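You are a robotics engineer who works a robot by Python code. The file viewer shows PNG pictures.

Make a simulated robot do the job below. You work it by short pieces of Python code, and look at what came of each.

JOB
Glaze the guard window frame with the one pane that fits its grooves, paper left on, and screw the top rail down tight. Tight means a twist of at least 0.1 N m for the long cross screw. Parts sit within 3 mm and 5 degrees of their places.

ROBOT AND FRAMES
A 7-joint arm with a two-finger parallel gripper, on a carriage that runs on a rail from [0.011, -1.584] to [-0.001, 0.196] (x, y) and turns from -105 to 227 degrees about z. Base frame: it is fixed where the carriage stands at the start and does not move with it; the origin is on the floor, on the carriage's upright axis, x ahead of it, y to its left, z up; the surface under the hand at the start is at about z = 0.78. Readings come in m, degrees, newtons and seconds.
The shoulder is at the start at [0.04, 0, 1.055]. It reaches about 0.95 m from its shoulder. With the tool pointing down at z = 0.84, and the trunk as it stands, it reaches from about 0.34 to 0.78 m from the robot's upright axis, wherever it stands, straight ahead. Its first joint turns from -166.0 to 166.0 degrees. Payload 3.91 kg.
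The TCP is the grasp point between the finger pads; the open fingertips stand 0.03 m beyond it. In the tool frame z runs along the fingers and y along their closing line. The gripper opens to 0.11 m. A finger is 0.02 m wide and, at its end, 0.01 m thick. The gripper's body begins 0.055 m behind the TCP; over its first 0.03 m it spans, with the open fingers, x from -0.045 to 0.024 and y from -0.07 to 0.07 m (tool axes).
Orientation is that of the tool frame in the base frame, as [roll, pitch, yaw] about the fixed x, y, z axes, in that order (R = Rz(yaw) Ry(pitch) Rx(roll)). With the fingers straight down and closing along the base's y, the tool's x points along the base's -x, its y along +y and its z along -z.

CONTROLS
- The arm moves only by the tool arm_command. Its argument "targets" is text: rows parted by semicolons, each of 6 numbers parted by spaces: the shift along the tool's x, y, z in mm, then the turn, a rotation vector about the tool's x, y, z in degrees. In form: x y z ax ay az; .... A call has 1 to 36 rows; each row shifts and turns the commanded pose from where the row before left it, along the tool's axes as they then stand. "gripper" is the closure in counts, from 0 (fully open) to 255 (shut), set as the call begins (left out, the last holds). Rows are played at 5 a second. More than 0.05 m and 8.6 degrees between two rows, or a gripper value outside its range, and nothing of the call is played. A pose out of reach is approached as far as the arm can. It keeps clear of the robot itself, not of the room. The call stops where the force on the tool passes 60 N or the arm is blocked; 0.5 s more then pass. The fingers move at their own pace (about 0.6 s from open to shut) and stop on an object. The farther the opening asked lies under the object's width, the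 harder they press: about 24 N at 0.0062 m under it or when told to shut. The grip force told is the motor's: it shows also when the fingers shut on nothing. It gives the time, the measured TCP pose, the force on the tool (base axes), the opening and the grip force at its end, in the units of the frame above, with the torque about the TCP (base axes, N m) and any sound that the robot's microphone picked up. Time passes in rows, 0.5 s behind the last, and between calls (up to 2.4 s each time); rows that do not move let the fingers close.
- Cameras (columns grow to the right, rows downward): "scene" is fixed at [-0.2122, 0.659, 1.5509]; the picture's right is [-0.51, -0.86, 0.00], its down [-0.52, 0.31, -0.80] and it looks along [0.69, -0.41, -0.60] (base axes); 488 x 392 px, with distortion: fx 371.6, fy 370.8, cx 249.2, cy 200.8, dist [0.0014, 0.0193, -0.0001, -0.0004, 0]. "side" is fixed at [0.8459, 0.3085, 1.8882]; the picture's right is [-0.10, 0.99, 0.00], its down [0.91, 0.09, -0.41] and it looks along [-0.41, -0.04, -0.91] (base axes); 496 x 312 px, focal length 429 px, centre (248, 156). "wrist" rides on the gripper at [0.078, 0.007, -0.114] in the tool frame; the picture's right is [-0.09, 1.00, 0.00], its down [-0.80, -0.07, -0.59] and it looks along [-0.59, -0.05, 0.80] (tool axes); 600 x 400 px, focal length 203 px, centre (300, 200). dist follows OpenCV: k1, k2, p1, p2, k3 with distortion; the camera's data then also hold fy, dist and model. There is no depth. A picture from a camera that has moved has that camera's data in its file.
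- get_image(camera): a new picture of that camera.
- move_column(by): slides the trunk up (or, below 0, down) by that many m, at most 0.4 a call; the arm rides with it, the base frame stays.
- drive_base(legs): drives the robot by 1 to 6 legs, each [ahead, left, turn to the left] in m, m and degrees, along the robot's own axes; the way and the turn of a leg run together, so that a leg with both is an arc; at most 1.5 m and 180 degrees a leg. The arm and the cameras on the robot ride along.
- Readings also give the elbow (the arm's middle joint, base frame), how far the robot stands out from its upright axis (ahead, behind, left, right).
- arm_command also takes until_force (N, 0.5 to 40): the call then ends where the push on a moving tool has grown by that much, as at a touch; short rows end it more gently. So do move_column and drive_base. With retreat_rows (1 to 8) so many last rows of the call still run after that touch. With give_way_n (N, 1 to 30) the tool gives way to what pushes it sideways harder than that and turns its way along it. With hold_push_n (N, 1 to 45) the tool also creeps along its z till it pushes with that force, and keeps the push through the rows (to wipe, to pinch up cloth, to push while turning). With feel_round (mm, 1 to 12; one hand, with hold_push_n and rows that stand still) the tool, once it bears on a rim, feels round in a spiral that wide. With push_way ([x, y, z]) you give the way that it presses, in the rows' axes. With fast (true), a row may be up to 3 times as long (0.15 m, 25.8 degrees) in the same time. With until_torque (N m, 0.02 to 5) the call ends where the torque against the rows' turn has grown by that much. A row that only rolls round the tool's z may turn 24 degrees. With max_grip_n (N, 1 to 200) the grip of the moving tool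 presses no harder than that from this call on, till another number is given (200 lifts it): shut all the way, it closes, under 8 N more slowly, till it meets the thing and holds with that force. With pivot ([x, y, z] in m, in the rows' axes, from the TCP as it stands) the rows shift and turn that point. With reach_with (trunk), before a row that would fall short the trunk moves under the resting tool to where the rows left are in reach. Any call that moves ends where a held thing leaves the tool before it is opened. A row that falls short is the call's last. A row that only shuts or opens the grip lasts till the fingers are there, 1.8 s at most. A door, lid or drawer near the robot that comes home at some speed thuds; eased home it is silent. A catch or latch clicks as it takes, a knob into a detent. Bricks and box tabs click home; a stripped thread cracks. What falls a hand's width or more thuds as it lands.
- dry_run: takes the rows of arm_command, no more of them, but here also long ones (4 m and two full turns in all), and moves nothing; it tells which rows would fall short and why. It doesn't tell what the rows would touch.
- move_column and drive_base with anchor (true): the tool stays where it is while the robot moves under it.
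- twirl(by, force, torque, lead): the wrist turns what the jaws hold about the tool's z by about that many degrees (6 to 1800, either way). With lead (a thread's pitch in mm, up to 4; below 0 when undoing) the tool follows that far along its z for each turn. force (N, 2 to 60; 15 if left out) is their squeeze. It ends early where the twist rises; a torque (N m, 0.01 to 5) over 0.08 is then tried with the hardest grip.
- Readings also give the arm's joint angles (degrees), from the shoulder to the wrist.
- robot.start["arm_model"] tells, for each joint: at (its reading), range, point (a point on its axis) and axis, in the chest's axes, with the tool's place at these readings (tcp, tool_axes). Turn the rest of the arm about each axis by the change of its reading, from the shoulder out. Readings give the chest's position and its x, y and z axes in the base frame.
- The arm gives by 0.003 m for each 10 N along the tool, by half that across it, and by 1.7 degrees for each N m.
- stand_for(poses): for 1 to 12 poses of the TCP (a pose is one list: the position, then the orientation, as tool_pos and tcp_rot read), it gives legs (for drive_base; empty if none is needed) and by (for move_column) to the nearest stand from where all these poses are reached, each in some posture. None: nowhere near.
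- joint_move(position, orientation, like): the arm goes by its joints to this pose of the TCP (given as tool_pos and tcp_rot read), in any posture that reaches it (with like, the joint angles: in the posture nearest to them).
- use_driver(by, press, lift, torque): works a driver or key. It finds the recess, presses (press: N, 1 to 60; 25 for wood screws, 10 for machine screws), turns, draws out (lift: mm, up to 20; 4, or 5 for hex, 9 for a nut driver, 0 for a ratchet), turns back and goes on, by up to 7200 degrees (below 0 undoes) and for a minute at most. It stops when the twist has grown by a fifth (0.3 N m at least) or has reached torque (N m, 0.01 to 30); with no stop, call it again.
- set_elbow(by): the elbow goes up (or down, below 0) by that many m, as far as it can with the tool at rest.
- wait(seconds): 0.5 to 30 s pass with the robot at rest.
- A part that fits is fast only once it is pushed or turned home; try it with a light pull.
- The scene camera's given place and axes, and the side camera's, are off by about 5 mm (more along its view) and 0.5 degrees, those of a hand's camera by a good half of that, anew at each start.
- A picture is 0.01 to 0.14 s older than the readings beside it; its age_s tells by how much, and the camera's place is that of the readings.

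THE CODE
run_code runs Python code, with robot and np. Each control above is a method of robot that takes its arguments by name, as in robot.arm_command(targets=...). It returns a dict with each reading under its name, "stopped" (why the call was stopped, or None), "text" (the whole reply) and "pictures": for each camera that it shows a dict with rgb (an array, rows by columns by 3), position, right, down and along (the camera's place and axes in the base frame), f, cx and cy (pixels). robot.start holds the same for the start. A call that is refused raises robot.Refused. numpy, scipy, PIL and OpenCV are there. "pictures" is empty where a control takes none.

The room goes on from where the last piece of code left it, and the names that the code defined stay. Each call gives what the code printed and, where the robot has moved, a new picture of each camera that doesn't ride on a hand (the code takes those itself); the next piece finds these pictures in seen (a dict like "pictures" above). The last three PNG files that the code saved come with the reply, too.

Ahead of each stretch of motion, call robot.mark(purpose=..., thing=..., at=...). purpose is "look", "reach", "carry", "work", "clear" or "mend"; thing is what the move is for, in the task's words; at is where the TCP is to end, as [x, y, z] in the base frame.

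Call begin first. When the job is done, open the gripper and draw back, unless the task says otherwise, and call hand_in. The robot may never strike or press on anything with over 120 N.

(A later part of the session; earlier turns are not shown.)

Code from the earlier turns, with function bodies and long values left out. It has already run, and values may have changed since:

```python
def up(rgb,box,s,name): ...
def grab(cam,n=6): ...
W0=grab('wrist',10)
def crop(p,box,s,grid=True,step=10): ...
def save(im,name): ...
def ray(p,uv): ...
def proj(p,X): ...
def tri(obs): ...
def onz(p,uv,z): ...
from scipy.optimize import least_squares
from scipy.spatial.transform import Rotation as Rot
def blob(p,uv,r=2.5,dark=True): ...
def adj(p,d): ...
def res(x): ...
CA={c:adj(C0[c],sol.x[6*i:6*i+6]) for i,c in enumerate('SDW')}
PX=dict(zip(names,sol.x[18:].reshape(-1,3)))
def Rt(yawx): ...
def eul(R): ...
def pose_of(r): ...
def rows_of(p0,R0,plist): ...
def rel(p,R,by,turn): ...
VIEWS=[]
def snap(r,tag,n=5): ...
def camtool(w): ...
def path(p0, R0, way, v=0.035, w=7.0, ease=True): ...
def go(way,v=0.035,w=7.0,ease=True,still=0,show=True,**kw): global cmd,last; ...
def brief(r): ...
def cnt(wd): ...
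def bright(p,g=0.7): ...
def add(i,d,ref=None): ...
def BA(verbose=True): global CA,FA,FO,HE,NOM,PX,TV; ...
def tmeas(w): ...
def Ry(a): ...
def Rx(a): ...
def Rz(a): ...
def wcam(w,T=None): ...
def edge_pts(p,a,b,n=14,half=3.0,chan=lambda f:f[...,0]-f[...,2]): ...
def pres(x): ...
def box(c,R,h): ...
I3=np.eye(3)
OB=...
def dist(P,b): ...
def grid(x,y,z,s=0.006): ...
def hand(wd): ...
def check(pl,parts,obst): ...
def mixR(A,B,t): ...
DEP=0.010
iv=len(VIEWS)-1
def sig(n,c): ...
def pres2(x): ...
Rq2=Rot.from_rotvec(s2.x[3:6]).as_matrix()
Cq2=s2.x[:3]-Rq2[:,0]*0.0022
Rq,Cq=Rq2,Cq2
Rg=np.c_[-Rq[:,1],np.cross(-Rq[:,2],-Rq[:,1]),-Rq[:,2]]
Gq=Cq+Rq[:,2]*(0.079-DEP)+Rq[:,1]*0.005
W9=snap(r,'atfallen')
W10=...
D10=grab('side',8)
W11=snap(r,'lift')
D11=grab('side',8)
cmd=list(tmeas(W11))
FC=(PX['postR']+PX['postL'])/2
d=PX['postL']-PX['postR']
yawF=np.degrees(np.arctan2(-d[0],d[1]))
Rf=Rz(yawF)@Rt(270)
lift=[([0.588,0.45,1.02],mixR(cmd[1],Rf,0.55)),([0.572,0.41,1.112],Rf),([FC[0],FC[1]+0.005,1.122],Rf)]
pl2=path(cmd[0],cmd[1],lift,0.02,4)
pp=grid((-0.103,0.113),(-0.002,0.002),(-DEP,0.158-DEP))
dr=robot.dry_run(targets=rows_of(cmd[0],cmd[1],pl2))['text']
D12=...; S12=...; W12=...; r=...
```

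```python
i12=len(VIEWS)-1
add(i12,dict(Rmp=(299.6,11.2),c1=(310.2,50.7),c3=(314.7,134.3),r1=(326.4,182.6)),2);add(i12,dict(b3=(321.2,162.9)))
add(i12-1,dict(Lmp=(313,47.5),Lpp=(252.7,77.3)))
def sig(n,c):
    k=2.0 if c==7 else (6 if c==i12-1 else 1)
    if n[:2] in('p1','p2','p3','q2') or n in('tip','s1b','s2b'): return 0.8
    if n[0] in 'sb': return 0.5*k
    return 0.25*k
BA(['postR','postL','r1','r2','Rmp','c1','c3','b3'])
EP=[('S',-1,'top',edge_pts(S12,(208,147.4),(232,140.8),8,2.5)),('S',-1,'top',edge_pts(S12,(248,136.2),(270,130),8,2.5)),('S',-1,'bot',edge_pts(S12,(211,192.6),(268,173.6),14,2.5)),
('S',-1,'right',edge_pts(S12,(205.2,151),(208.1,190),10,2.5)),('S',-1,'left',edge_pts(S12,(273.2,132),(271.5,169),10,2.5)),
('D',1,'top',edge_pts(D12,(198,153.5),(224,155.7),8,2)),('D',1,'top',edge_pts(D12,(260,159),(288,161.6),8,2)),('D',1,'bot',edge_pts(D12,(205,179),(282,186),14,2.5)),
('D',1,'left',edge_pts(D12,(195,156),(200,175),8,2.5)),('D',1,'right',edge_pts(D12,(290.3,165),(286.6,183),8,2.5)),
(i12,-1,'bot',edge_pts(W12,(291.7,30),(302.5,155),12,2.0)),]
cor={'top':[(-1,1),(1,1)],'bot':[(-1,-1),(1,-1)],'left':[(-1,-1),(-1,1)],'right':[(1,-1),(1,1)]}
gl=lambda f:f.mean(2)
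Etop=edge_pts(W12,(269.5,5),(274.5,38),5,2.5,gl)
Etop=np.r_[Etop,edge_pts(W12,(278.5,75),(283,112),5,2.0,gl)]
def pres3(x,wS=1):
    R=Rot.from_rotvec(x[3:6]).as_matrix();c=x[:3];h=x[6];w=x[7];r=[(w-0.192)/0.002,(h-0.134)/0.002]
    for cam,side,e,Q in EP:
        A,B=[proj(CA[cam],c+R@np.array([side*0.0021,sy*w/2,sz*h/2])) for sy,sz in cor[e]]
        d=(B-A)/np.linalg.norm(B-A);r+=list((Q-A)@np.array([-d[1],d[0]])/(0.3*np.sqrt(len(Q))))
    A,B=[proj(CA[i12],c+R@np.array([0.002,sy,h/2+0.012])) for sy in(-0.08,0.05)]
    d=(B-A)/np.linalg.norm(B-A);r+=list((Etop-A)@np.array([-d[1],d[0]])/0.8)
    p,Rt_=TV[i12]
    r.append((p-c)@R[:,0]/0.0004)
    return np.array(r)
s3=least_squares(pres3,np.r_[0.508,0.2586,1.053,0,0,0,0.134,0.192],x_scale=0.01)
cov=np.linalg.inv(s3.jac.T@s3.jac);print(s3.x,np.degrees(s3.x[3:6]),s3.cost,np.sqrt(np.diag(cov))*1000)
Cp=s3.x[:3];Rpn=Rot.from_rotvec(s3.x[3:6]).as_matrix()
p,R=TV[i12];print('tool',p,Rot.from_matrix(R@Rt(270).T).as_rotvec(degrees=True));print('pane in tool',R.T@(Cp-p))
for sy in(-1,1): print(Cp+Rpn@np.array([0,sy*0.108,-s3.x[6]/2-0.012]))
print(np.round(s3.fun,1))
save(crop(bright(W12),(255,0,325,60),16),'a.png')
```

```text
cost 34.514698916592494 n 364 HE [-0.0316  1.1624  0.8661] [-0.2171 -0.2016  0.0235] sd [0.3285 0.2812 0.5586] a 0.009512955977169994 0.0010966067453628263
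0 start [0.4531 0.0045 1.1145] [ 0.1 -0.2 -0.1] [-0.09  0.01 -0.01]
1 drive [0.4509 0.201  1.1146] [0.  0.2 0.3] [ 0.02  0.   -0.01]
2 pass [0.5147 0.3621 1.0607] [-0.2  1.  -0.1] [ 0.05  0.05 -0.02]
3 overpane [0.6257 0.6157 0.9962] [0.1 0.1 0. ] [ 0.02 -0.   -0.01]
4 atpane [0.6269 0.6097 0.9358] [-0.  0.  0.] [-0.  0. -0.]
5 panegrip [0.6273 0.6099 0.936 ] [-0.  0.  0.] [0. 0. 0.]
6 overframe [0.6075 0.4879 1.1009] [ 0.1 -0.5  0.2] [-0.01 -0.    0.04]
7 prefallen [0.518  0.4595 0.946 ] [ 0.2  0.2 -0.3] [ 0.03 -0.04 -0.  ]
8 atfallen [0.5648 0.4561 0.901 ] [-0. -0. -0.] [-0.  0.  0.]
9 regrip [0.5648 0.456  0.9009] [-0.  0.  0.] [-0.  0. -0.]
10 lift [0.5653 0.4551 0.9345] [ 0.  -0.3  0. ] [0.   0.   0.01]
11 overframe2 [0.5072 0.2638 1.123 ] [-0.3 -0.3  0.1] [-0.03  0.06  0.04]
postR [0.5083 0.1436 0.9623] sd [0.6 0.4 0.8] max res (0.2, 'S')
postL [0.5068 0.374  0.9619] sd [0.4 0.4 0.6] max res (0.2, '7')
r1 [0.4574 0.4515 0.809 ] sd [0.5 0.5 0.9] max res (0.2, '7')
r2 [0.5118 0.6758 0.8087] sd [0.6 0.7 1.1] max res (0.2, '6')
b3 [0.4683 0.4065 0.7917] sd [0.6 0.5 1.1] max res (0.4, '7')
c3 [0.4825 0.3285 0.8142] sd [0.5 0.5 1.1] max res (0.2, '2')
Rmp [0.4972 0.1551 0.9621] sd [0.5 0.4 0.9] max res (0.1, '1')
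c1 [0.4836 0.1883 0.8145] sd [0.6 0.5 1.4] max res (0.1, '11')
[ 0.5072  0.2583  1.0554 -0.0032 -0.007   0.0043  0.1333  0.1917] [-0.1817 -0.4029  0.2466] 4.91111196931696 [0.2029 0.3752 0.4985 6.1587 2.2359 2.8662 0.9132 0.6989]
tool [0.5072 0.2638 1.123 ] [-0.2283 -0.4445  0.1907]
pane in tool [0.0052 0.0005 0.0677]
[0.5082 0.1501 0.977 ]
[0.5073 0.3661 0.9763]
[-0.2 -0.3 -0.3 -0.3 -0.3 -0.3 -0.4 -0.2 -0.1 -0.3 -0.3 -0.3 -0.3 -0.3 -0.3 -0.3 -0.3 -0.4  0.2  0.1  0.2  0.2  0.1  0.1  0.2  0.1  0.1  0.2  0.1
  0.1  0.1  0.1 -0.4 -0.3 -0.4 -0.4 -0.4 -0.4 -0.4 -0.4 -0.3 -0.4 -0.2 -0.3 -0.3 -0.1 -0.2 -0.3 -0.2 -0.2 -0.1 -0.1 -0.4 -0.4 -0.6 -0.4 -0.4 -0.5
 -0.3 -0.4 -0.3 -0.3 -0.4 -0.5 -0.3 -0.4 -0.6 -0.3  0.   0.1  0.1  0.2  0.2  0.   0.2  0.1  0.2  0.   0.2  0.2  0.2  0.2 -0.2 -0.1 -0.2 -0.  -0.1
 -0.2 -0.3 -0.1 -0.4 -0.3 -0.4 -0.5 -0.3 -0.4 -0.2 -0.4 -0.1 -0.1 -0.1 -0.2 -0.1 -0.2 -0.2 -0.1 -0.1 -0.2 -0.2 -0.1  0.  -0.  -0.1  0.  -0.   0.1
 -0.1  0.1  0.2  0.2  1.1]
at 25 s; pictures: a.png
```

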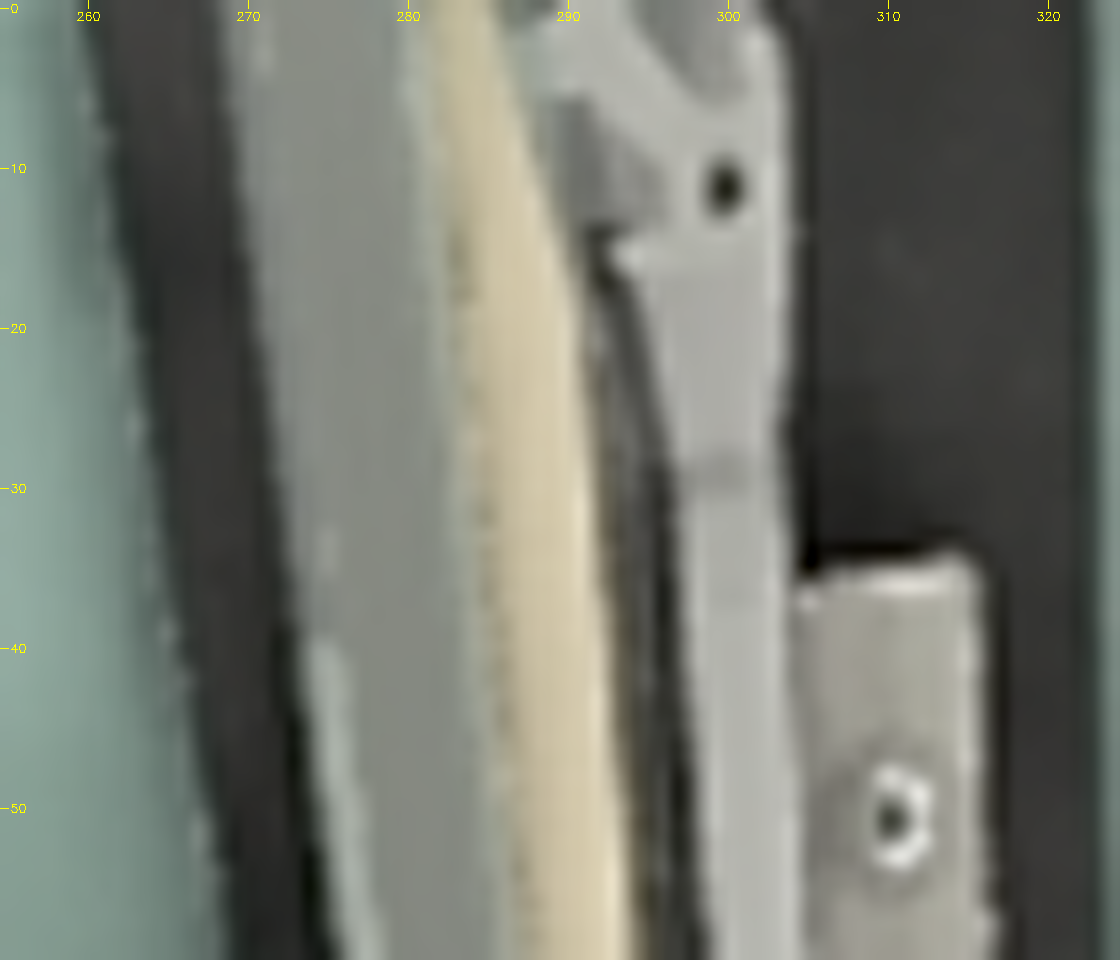

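```python
p,R=TV[i12];cmd=[p.copy(),R.copy()]
pin=(R.T@(Cp-p),R.T@Rpn)
FC=(PX['postR']+PX['postL'])/2
def toolfor(c,Rw,pin): 
    Rr=Rw@pin[1].T;return (np.array(c)-Rr@pin[0],Rr)
Rw=Rz(0.37)
a=toolfor([FC[0],FC[1],1.047],Rw,pin);b=toolfor([FC[0],FC[1],1.01],Rw,pin);print(a[0],b[0])
r=go([a,b],v=0.006,until_force=5,still=2);print(r['text'])
W13=snap(r,'entered',6);print(tmeas(W13)[0]);S13=grab('scene',6)
save(crop(bright(W13),(240,0,360,240),5,step=20),'a.png')
save(crop(bright(S13),(170,110,310,260),7),'b.png')
```

```text
[0.508  0.264  1.1147] [0.508  0.264  1.0777]
t 27.3 pos [0.5083 0.2646 1.0766] d(mm) [ 0.3  0.6 -1.1] drot [ 0.05 -0.06 -0.11] F [0.2, 0.0, -2.3] T [0.01, 0.0, 0.03] w 0.0037 g 24.4 stop None 
time: 27.3
tool_pos: [0.5083, 0.2646, 1.0766]
tcp_rot: [-179.9, 0.0, -89.8]
ft_force: [0.2, 0.0, -2.3]
mean force: [0.21, 0.2, -1.99]
ft_torque: [0.01, 0.0, 0.03]
width: 0.0037
grasp_force: 24.4
joint angles: [10.8, 16.2, 22.7, 101.8, -7.0, 63.1, -75.8]
elbow: [0.1784, 0.1839, 1.4116]
joints allow a turn about the tool's z of: [260.0, -140.0]
trunk travel left (down, up): [-0.5, 0.09]
robot x, y, heading: [-0.0035, 0.2023, 0.2]
stands out: [0.566, 0.209, 0.259, 1.992]
chest position: [-0.0013, 0.1961, 1.0556]
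chest axes: [[1.0, 0.0015, -0.0001], [-0.0015, 1.0, 0.0], [0.0001, 0.0, 1.0]]
[0.5082 0.2645 1.0771]
at 27 s; pictures: scene, side, a.png, b.png
```

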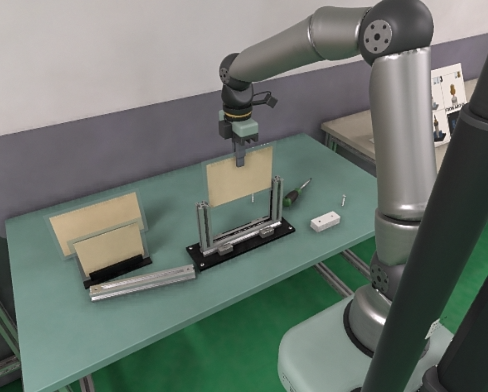

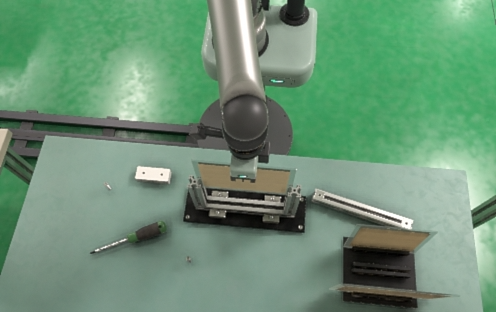

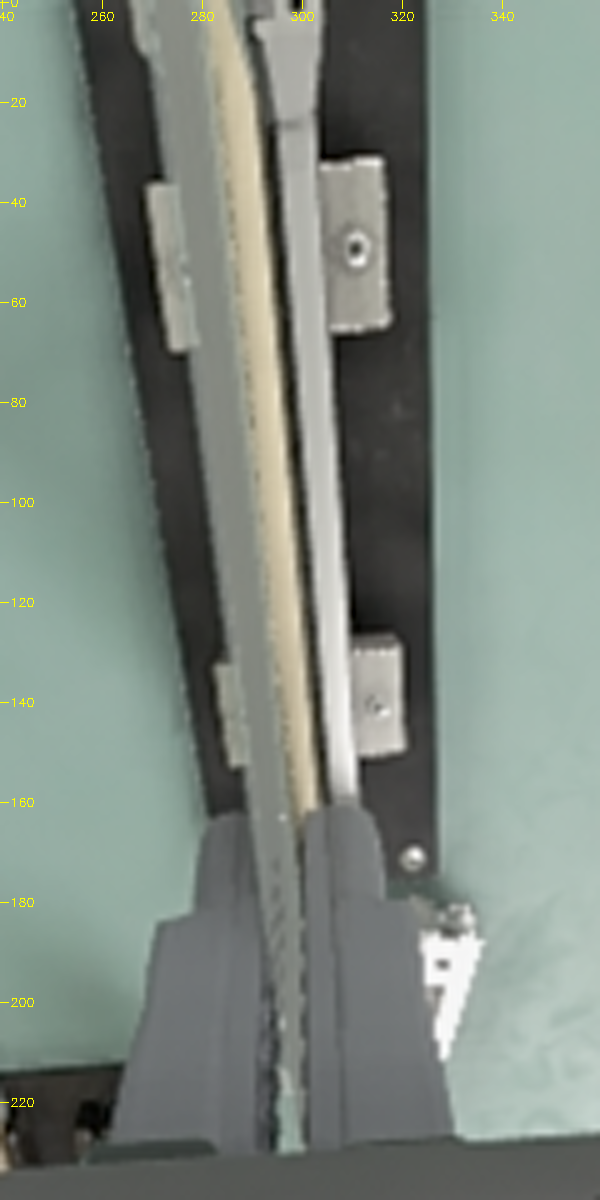

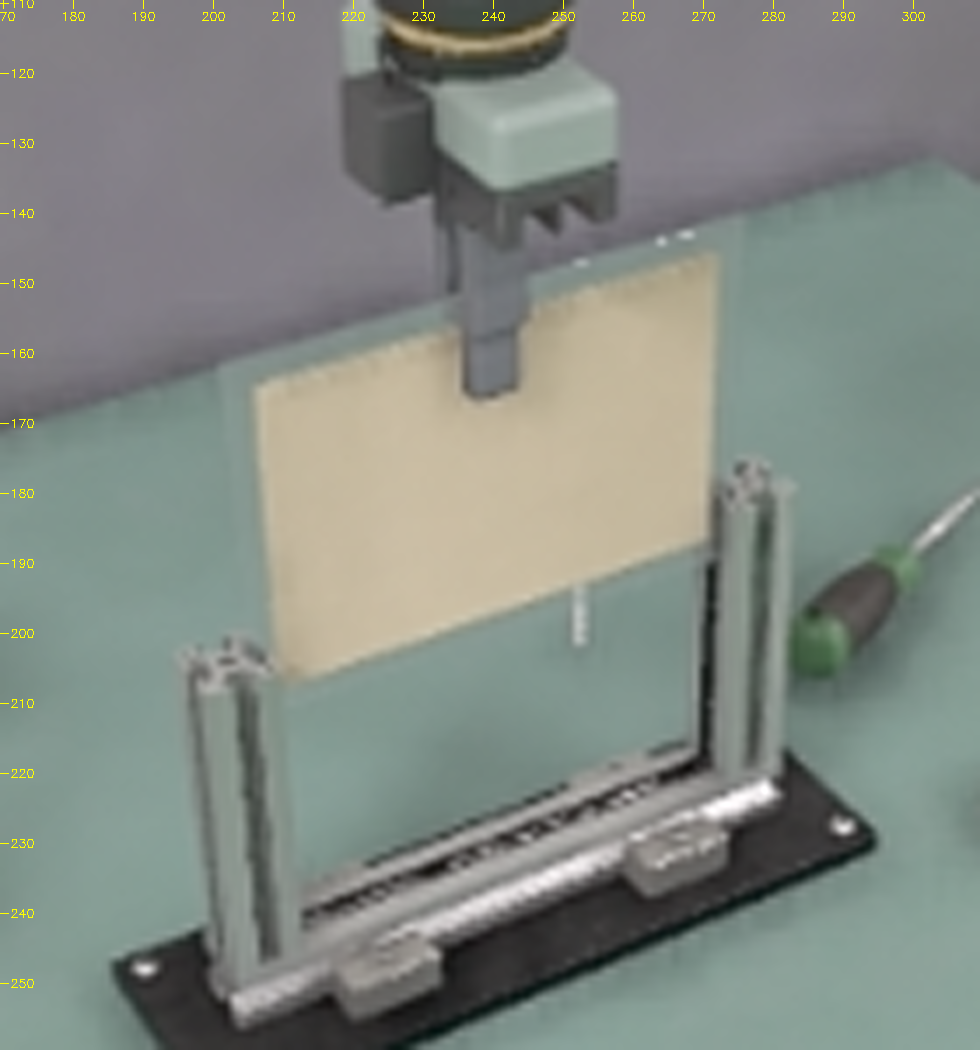

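```python
r=go([(cmd[0]+[-0.0003,-0.0003,-0.100],cmd[1])],v=0.015,until_force=6)
if not r['stopped']:
    r=go([(cmd[0]+[0,0,-0.03],cmd[1])],v=0.003,ease=False,until_force=7)
print(r['text'])
W14=snap(r,'seated',6);print(tmeas(W14)[0]);S14=grab('scene',8);D14=grab('side',8)
save(crop(bright(S14),(170,150,310,270),8),'b.png')
save(crop(bright(D14),(170,150,330,240),8),'c.png')
```

```text
t 31.9 pos [0.507  0.2652 0.987 ] d(mm) [0. 0. 0.] drot [0. 0. 0.] F [2.9, -0.1, -2.1] T [-0.02, -0.02, 0.04] w 0.0037 g 24.1 stop stopped in row 8: the force on the tool changed by as much as was asked; the commanded pose now lies on the row's line, as far along as the tool got 
time: 31.9
tool_pos: [0.507, 0.2652, 0.987]
tcp_rot: [-179.9, 0.0, -89.7]
ft_force: [2.9, -0.1, -2.1]
ft_torque: [-0.02, -0.02, 0.04]
width: 0.0037
grasp_force: 24.1
joint angles: [9.2, 22.7, 21.2, 108.7, -10.5, 50.3, -73.0]
elbow: [0.2176, 0.182, 1.3889]
joints allow a turn about the tool's z of: [310.0, -140.0]
trunk travel left (down, up): [-0.5, 0.09]
robot x, y, heading: [-0.0035, 0.2023, 0.2]
stands out: [0.566, 0.209, 0.259, 1.992]
chest position: [-0.0011, 0.1961, 1.0556]
chest axes: [[1.0, 0.0015, -0.0003], [-0.0015, 1.0, 0.0], [0.0003, 0.0, 1.0]]
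stopped in row 8: the force on the tool changed by as much as was asked; the commanded pose now lies on the row's line, as far along as the tool got
[0.5067 0.2646 0.9869]
at 32 s; pictures: scene, side, b.png, c.png
```

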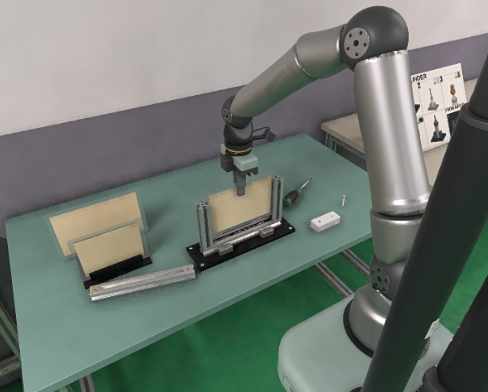

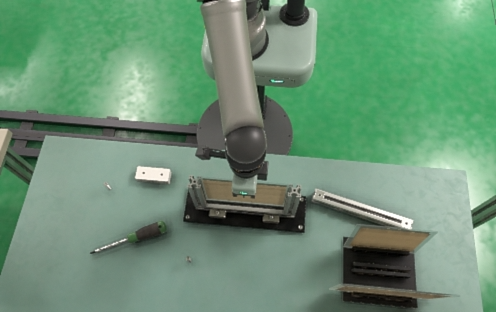

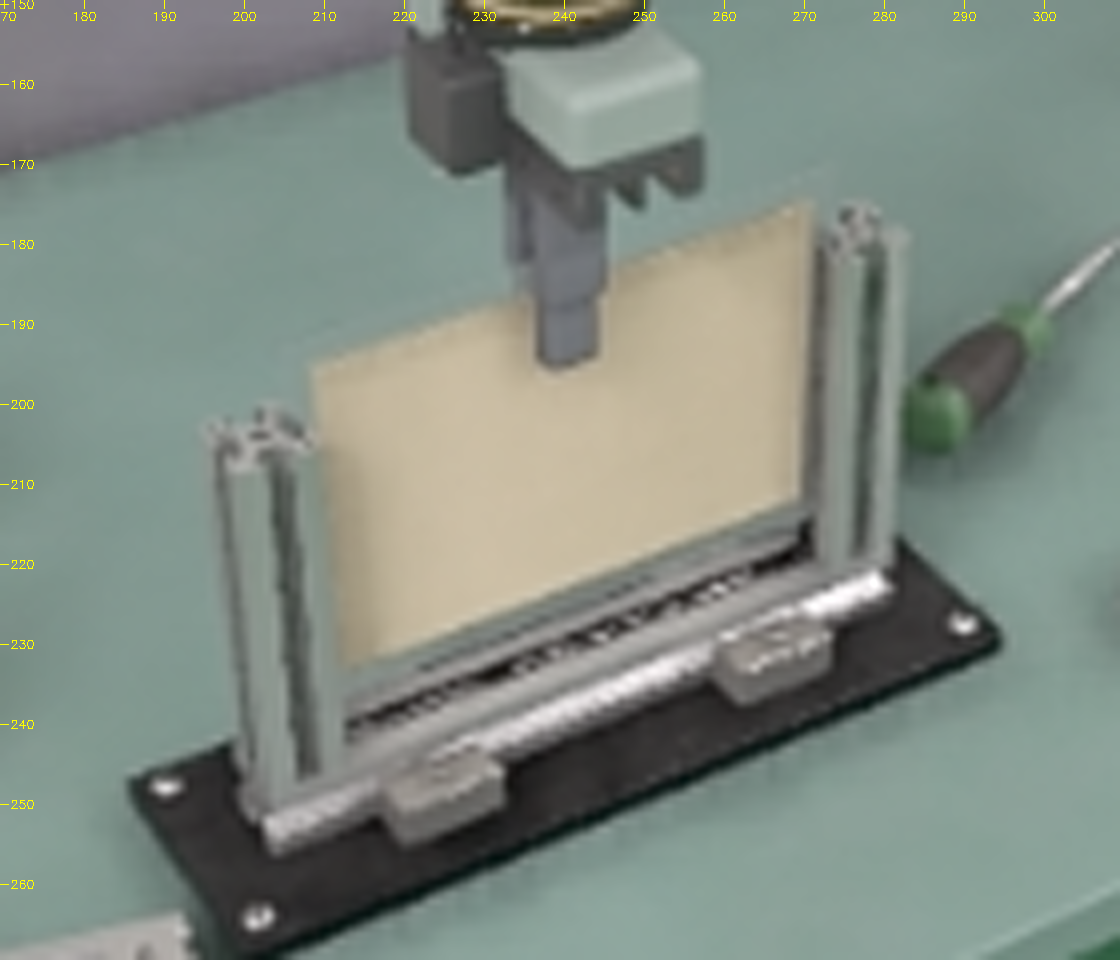

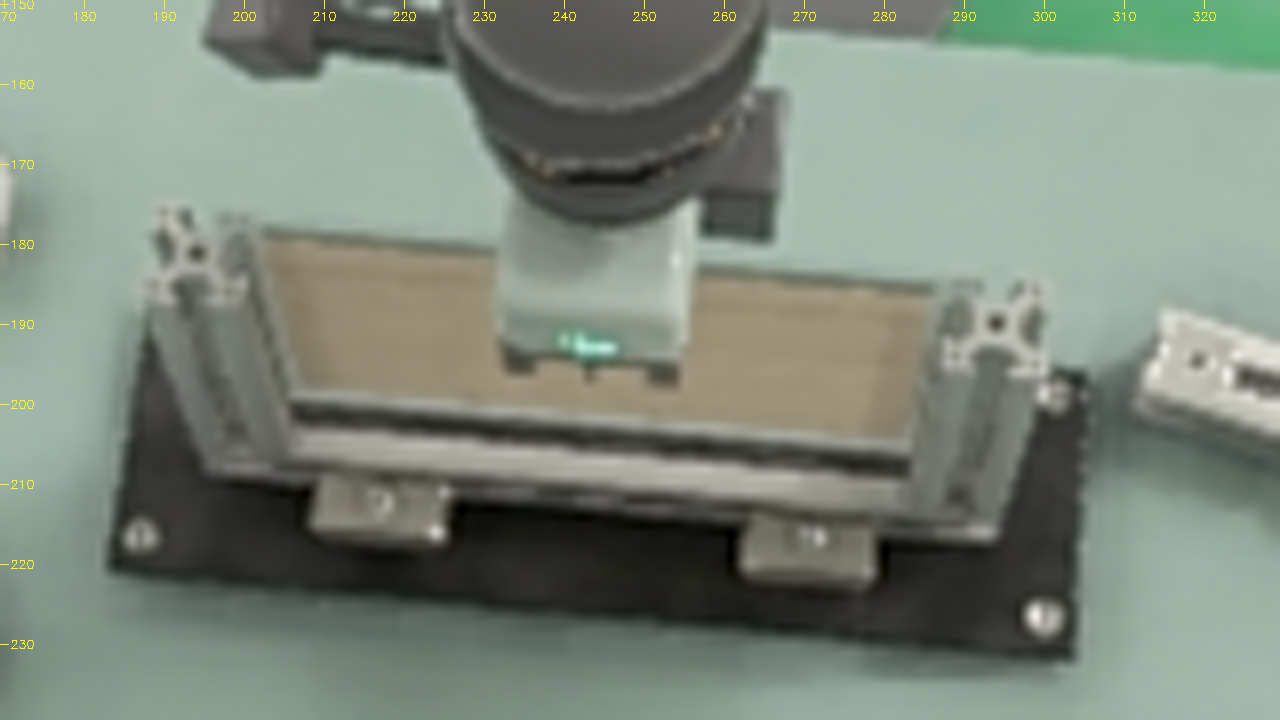

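```python
cmd=list(tmeas(W14))
c0=cmd[0].copy()
r=go([(c0+[0.0015,-0.0003,-0.003],cmd[1]),(c0+[0.0017,-0.0004,-0.037],cmd[1])],v=0.003,ease=False,until_force=8);print(r['text'])
W15=snap(r,'seated2',6);print(tmeas(W15)[0]);S15=grab('scene',8);D15=grab('side',8)
save(crop(bright(S15),(170,150,310,270),8),'b.png')
```

```text
t 34.9 pos [0.5086 0.2633 0.9609] d(mm) [0. 0. 0.] drot [0. 0. 0.] F [0.8, -0.5, 0.4] T [0.11, -0.05, 0.04] w 0.0037 g 23.8 stop stopped in row 12: the force on the tool changed by as much as was asked; the commanded pose now lies on the row's line, as far along as the tool got 
time: 34.9
tool_pos: [0.5086, 0.2633, 0.9609]
tcp_rot: [180.0, -0.1, -89.7]
ft_force: [0.8, -0.5, 0.4]
ft_torque: [0.11, -0.05, 0.04]
width: 0.0037
grasp_force: 23.8
joint angles: [8.5, 25.2, 20.4, 109.8, -11.8, 47.1, -71.9]
elbow: [0.2334, 0.1813, 1.3853]
joints allow a turn about the tool's z of: [310.0, -140.0]
trunk travel left (down, up): [-0.5, 0.09]
robot x, y, heading: [-0.0035, 0.2023, 0.2]
stands out: [0.566, 0.209, 0.259, 1.992]
chest position: [-0.0013, 0.1961, 1.0555]
chest axes: [[1.0, 0.0015, 0.0], [-0.0015, 1.0, 0.0], [0.0, 0.0, 1.0]]
stopped in row 12: the force on the tool changed by as much as was asked; the commanded pose now lies on the row's line, as far along as the tool got
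[0.5081 0.2643 0.9605]
at 35 s; pictures: scene, side, b.png
```

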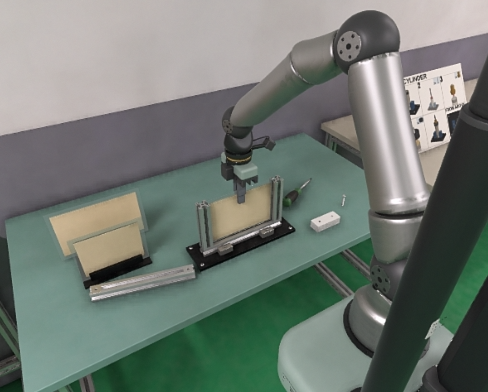

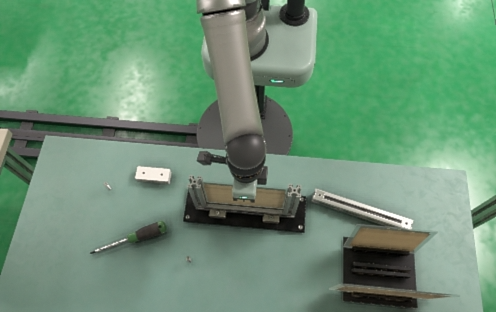

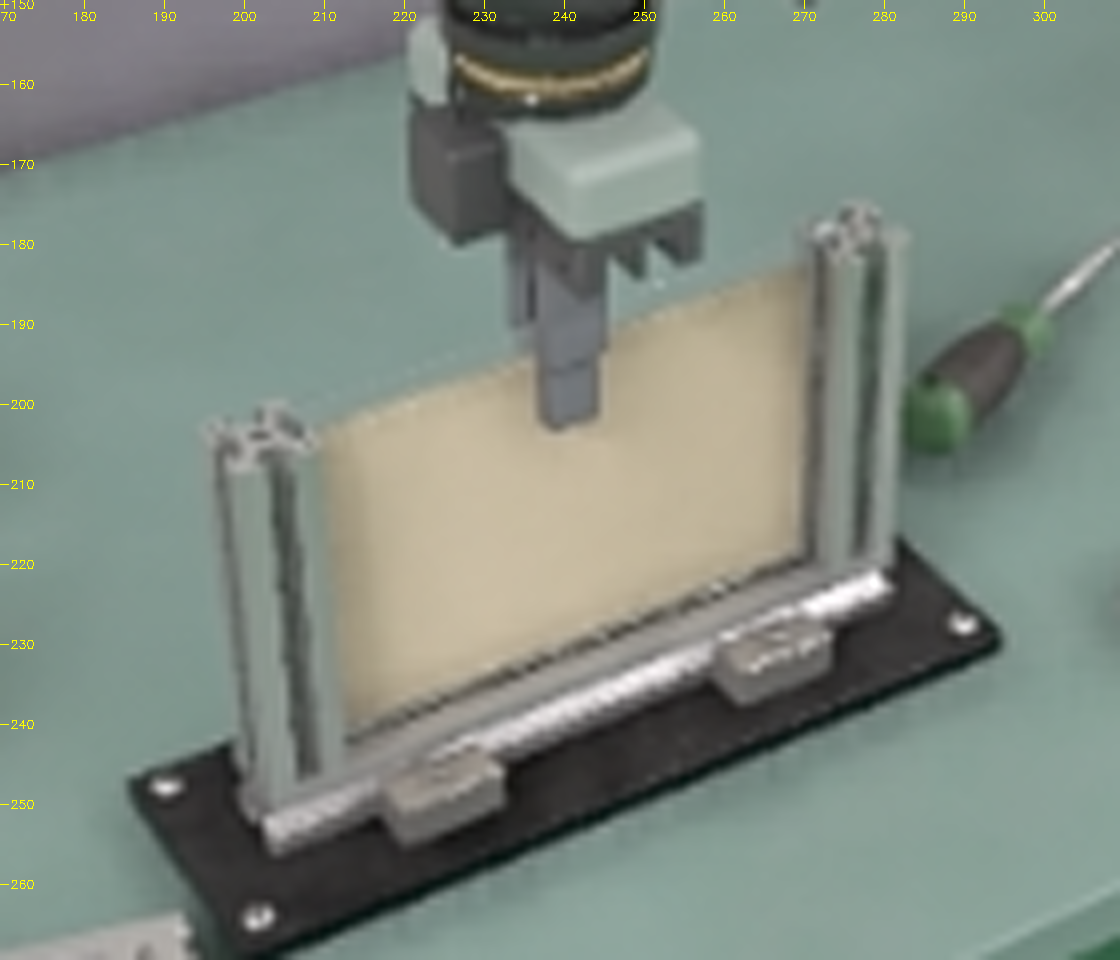

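```python
print('inner corners of the bottom rail',tri([(CA[1],(382.3,118.5)),(CA[2],(305,99.5)),(CA[0],(491.5,107.5))]),tri([(CA[1],(381,133)),(CA[2],(294.5,109.5)),(CA[0],(484.5,122.5))]))
cmd=list(tmeas(W15))
robot.mark(purpose='work',thing='middle pane',at=[0.508,0.264,0.958])
r=go([(cmd[0]+[0,0,-0.005],cmd[1])],v=0.0012,ease=False,still=2);print(r['text'])
W16=snap(r,'pressed',4);print(tmeas(W16)[0])
```

```text
inner corners of the bottom rail (array([0.4945, 0.3576, 0.8235]), [array([0., 1.]), array([ 1.8, -1. ]), array([-1. ,  0.8])]) (array([0.5198, 0.3576, 0.8247]), [array([-0.5, -0.1]), array([0. , 0.4]), array([ 0.3, -0. ])])
t 36.3 pos [0.5085 0.2635 0.9608] d(mm) [ 0.4 -0.8  5.3] drot [-0.13 -0.04  0.1 ] F [-0.8, -0.6, 9.6] T [-0.34, 0.08, -0.03] w 0.0037 g 23.8 stop None 
time: 36.3
tool_pos: [0.5085, 0.2635, 0.9608]
tcp_rot: [-180.0, -0.2, -89.6]
ft_force: [-0.8, -0.6, 9.6]
mean force: [-0.34, -0.4, 9.87]
ft_torque: [-0.34, 0.08, -0.03]
width: 0.0037
grasp_force: 23.8
joint angles: [8.5, 25.3, 20.4, 109.8, -11.9, 47.0, -72.0]
elbow: [0.2334, 0.1813, 1.3853]
joints allow a turn about the tool's z of: [310.0, -140.0]
trunk travel left (down, up): [-0.5, 0.09]
robot x, y, heading: [-0.0035, 0.2023, 0.2]
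stands out: [0.566, 0.209, 0.258, 1.992]
chest position: [-0.0018, 0.196, 1.0556]
chest axes: [[1.0, 0.0015, 0.0005], [-0.0015, 1.0, 0.0001], [-0.0005, -0.0001, 1.0]]
[0.508  0.2645 0.9604]
at 36 s; pictures: scene, side
```

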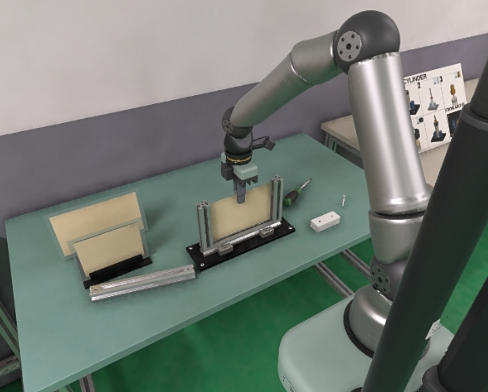

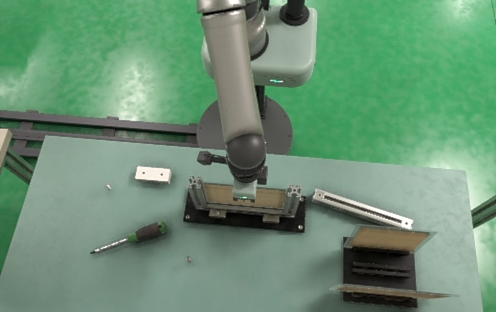

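```python
ct=dict(position=HE[0],right=HE[1][:,0],down=HE[1][:,1],along=HE[1][:,2],f=W0['f'],cx=300,cy=200)
def onplane(p,uv,ax,val):
    o,d=ray(p,uv);return o+d*(val-o[ax])/d[ax]
for uv in((154,241),(439.5,221.5),(122,285),(475,264),(128,289),(472,271),(54,395),(554,385)): print(uv,onplane(ct,uv,0,0.024))
D16=grab('side',8);S16=grab('scene',8)
save(crop(bright(D16),(300,175,470,312),8),'a.png')
save(crop(bright(S16),(40,180,200,310),8),'b.png')
save(crop(bright(D12),(215,100,285,185),12),'c.png')
```

```text
(154, 241) [ 0.024  -0.0531 -0.0583]
(439.5, 221.5) [ 0.024   0.0541 -0.0579]
(122, 285) [ 0.024  -0.0527 -0.0765]
(475, 264) [ 0.024   0.0544 -0.076 ]
(128, 289) [ 0.024  -0.0497 -0.078 ]
(472, 271) [ 0.024   0.0521 -0.0782]
(54, 395) [ 0.024  -0.0493 -0.1019]
(554, 385) [ 0.024   0.0509 -0.1024]
at 36 s; pictures: a.png, b.png, c.png
```

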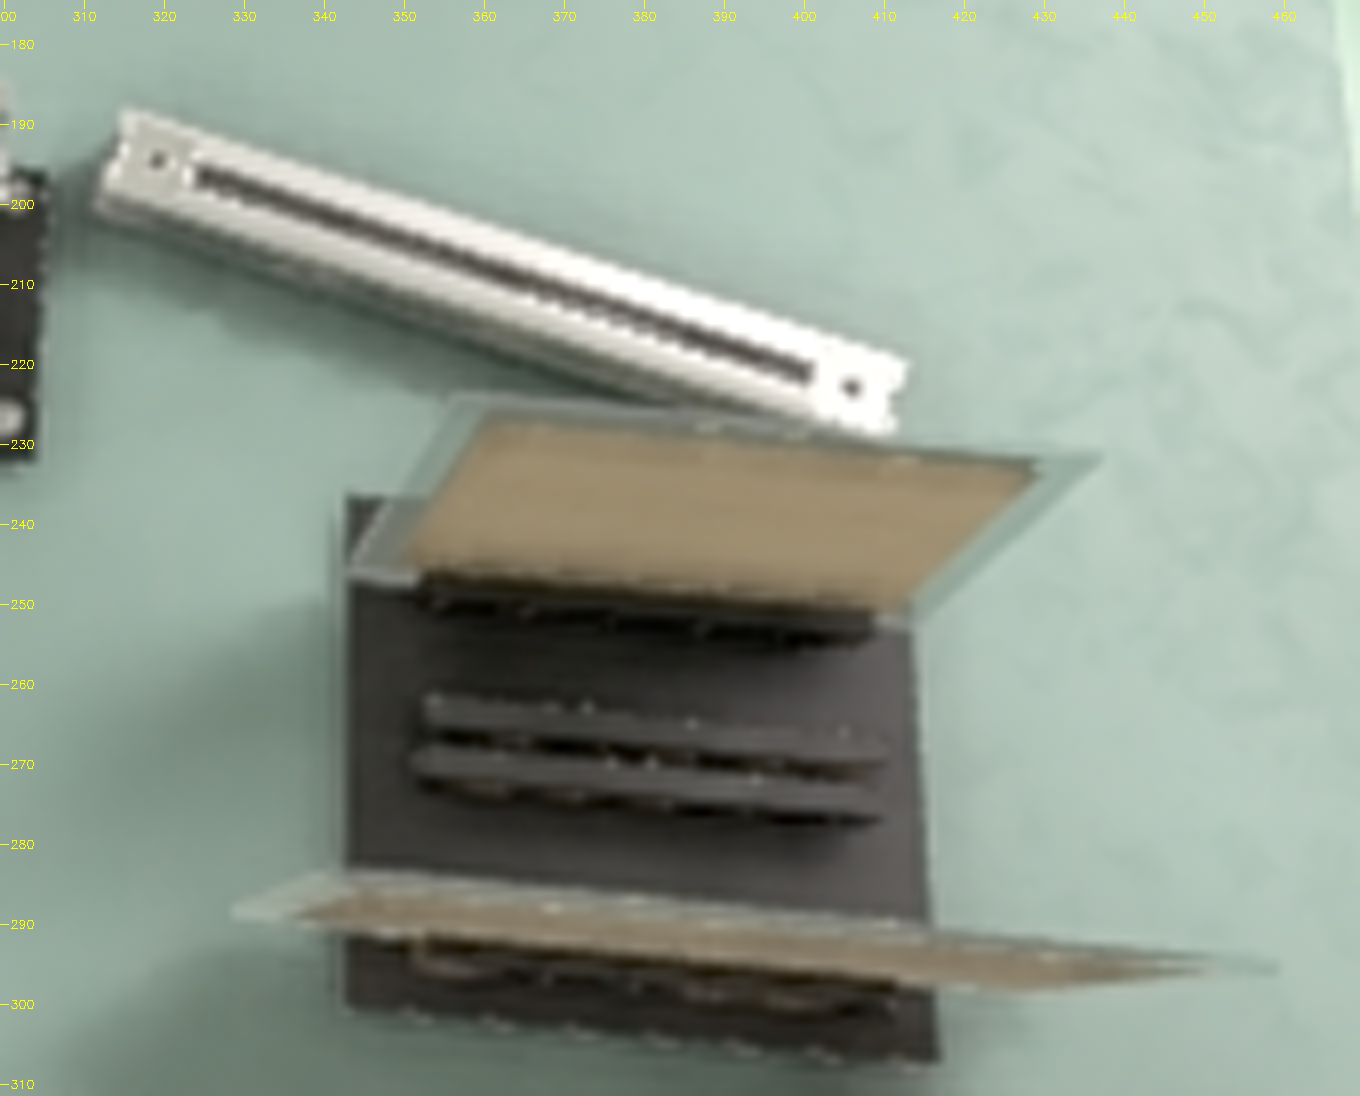

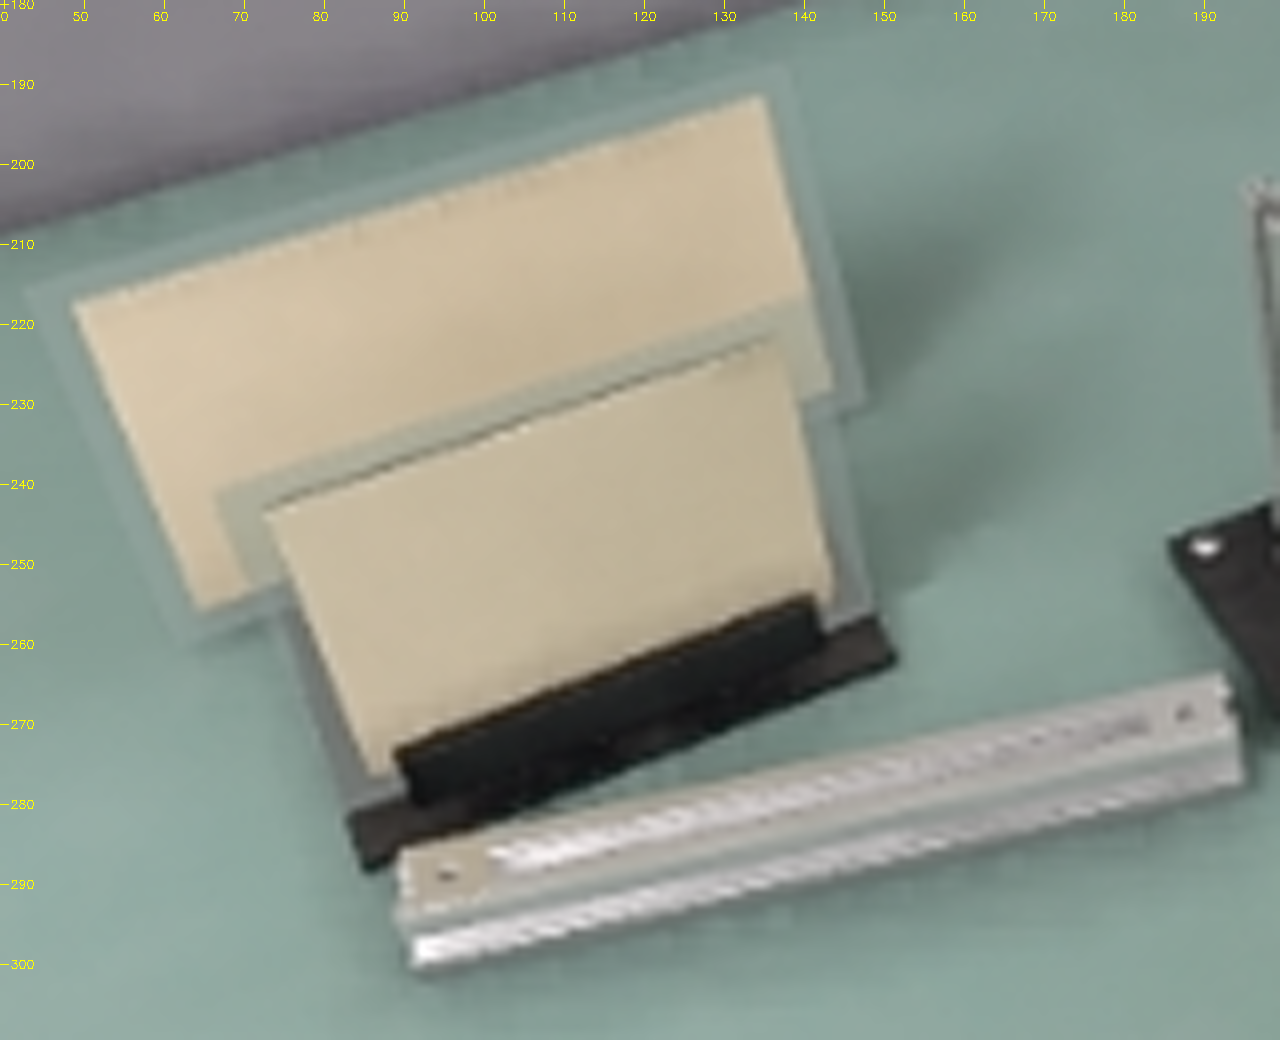

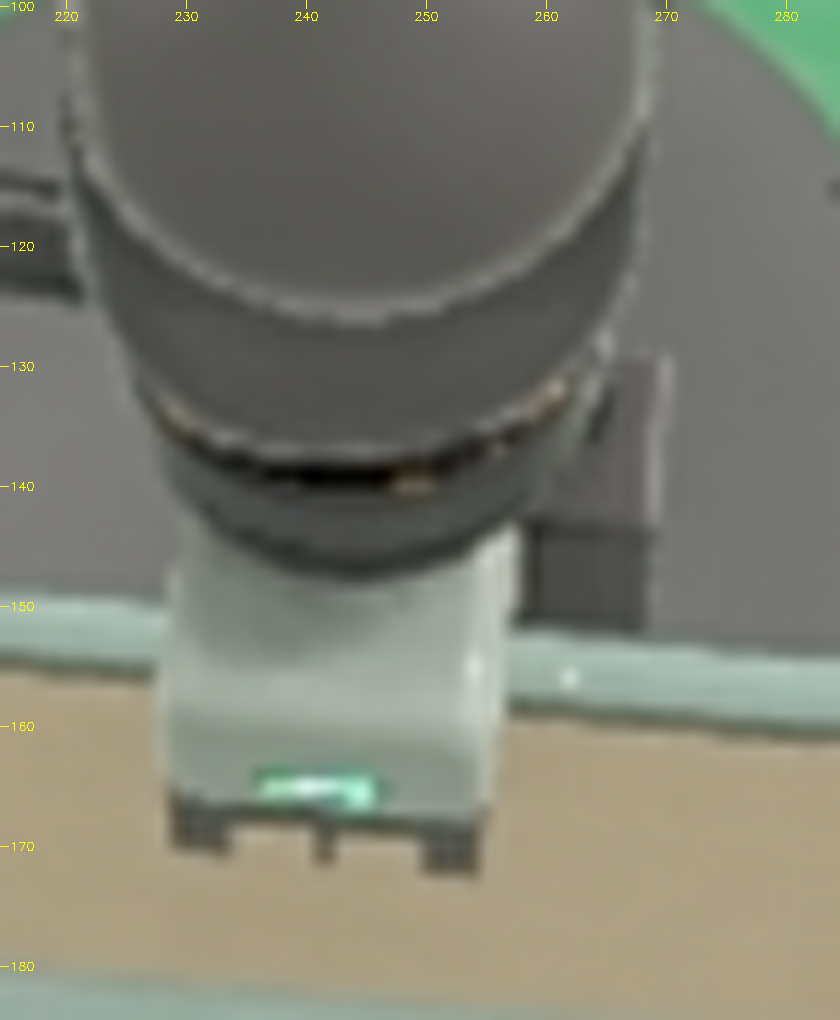

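```python
print(onz(CA['D'],(355.7,223.8),0.941),onz(CA['D'],(437.3,231.2),0.941))
def hand(wd):
    cam=HE[0]+grid((-0.018,0.018),(-0.018,0.018),(-0.03,0.002))@HE[1].T
    return dict(fing=np.r_[grid((-.01,.01),(wd/2,wd/2+.017),(-.055,.03)),grid((-.01,.01),(-wd/2-.017,-wd/2),(-.055,.03))],body=np.r_[grid((-.024,.024),(-.056,.056),(-.13,-.055),0.01),grid((-.048,0),(-.02,.02),(-.13,-.07),0.01)],cam=cam)
OB['pane1']=box([0.571,0.611,0.862],Ry(-5),[0.003,0.091,0.08]);OB['pane2']=box([0.508,0.259,0.893],I3,[0.002,0.108,0.079])
RC=(PX['r1']+PX['r2'])/2;d=PX['r2']-PX['r1'];yawR=np.degrees(np.arctan2(-d[0],d[1]));print(RC,yawR,np.linalg.norm(d))
Rr=Rz(yawR)@Rt(270)
robot.mark(purpose='clear',thing='middle pane',at=[0.508,0.264,1.02])
# unload, open
r=go([(cmd[0]+[0,0,0.004],cmd[1])],v=0.004,ease=False,show=False)
r=go([(cmd[0]+[0,0,0.001],cmd[1])],v=0.004,ease=False,still=1,gripper=cnt(0.046))
cmd=[np.array([0.508,0.2644,0.9606]),cmd[1]]
Gr=np.array([RC[0],RC[1],0.8135])
way=[([0.508,0.268,1.015],cmd[1]),([0.485,0.42,1.02],mixR(cmd[1],Rr,0.5)),([RC[0]-0.002,RC[1]-0.008,0.93],Rr),([RC[0],RC[1],0.865],Rr)]
pl=path(cmd[0],cmd[1],way+[(Gr,Rr)],0.03)
check(pl,hand(0.046),OB)
robot.mark(purpose='reach',thing='top rail',at=[float(v) for v in Gr])
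r=go(way,v=0.03)
W17=snap(r,'overrail',6);print(tmeas(W17)[0]);i17=len(VIEWS)-1
c=wcam(W17);print(proj(c,PX['r1']),proj(c,PX['r2']))
save(crop(bright(W17),(200,0,400,240),5,step=20),'a.png')
S17=grab('scene',8);D17=grab('side',8)
save(crop(bright(D17),(170,160,330,240),8),'c.png')
```

```text
[0.5657 0.5183 0.941 ] [0.5643 0.6995 0.941 ]
[0.4846 0.5637 0.8088] -13.652143562766451 0.23082340870330775
t 37.6 pos [0.5084 0.2635 0.9608] d(mm) [ 0.3 -0.8  0.3] drot [-0.03  0.06  0.1 ] F [-0.3, -0.3, -0.9] T [-0.02, 0.01, -0.01] w 0.046 g 0.1 stop None 
fing {'postL': 27, 'postR': 96, 'pane1': 35, 'pane3': 163, 'rack': 34, 'rail': 7, 'table': 5, 'pane2': 17}
body {'postL': 95, 'postR': 107, 'pane1': 16, 'pane3': 148, 'rack': 58, 'rail': 59, 'table': 90, 'pane2': 58}
cam {'postL': 69, 'postR': 114, 'pane1': 83, 'pane3': 216, 'rack': 149, 'rail': 104, 'table': 135, 'pane2': 95}
t 41.2 pos [0.4844 0.5633 0.8637] d(mm) [-0.2 -0.4 -1.3] drot [ 0.32  0.03 -0.05] F [-0.3, 0.9, -0.2] T [-0.02, -0.01, -0.02] w 0.046 g 0.1 stop None 
[0.484  0.5635 0.8637]
[276.9127 -32.6736] [306.4836 245.1738]
at 41 s; pictures: scene, side, a.png, c.png
```

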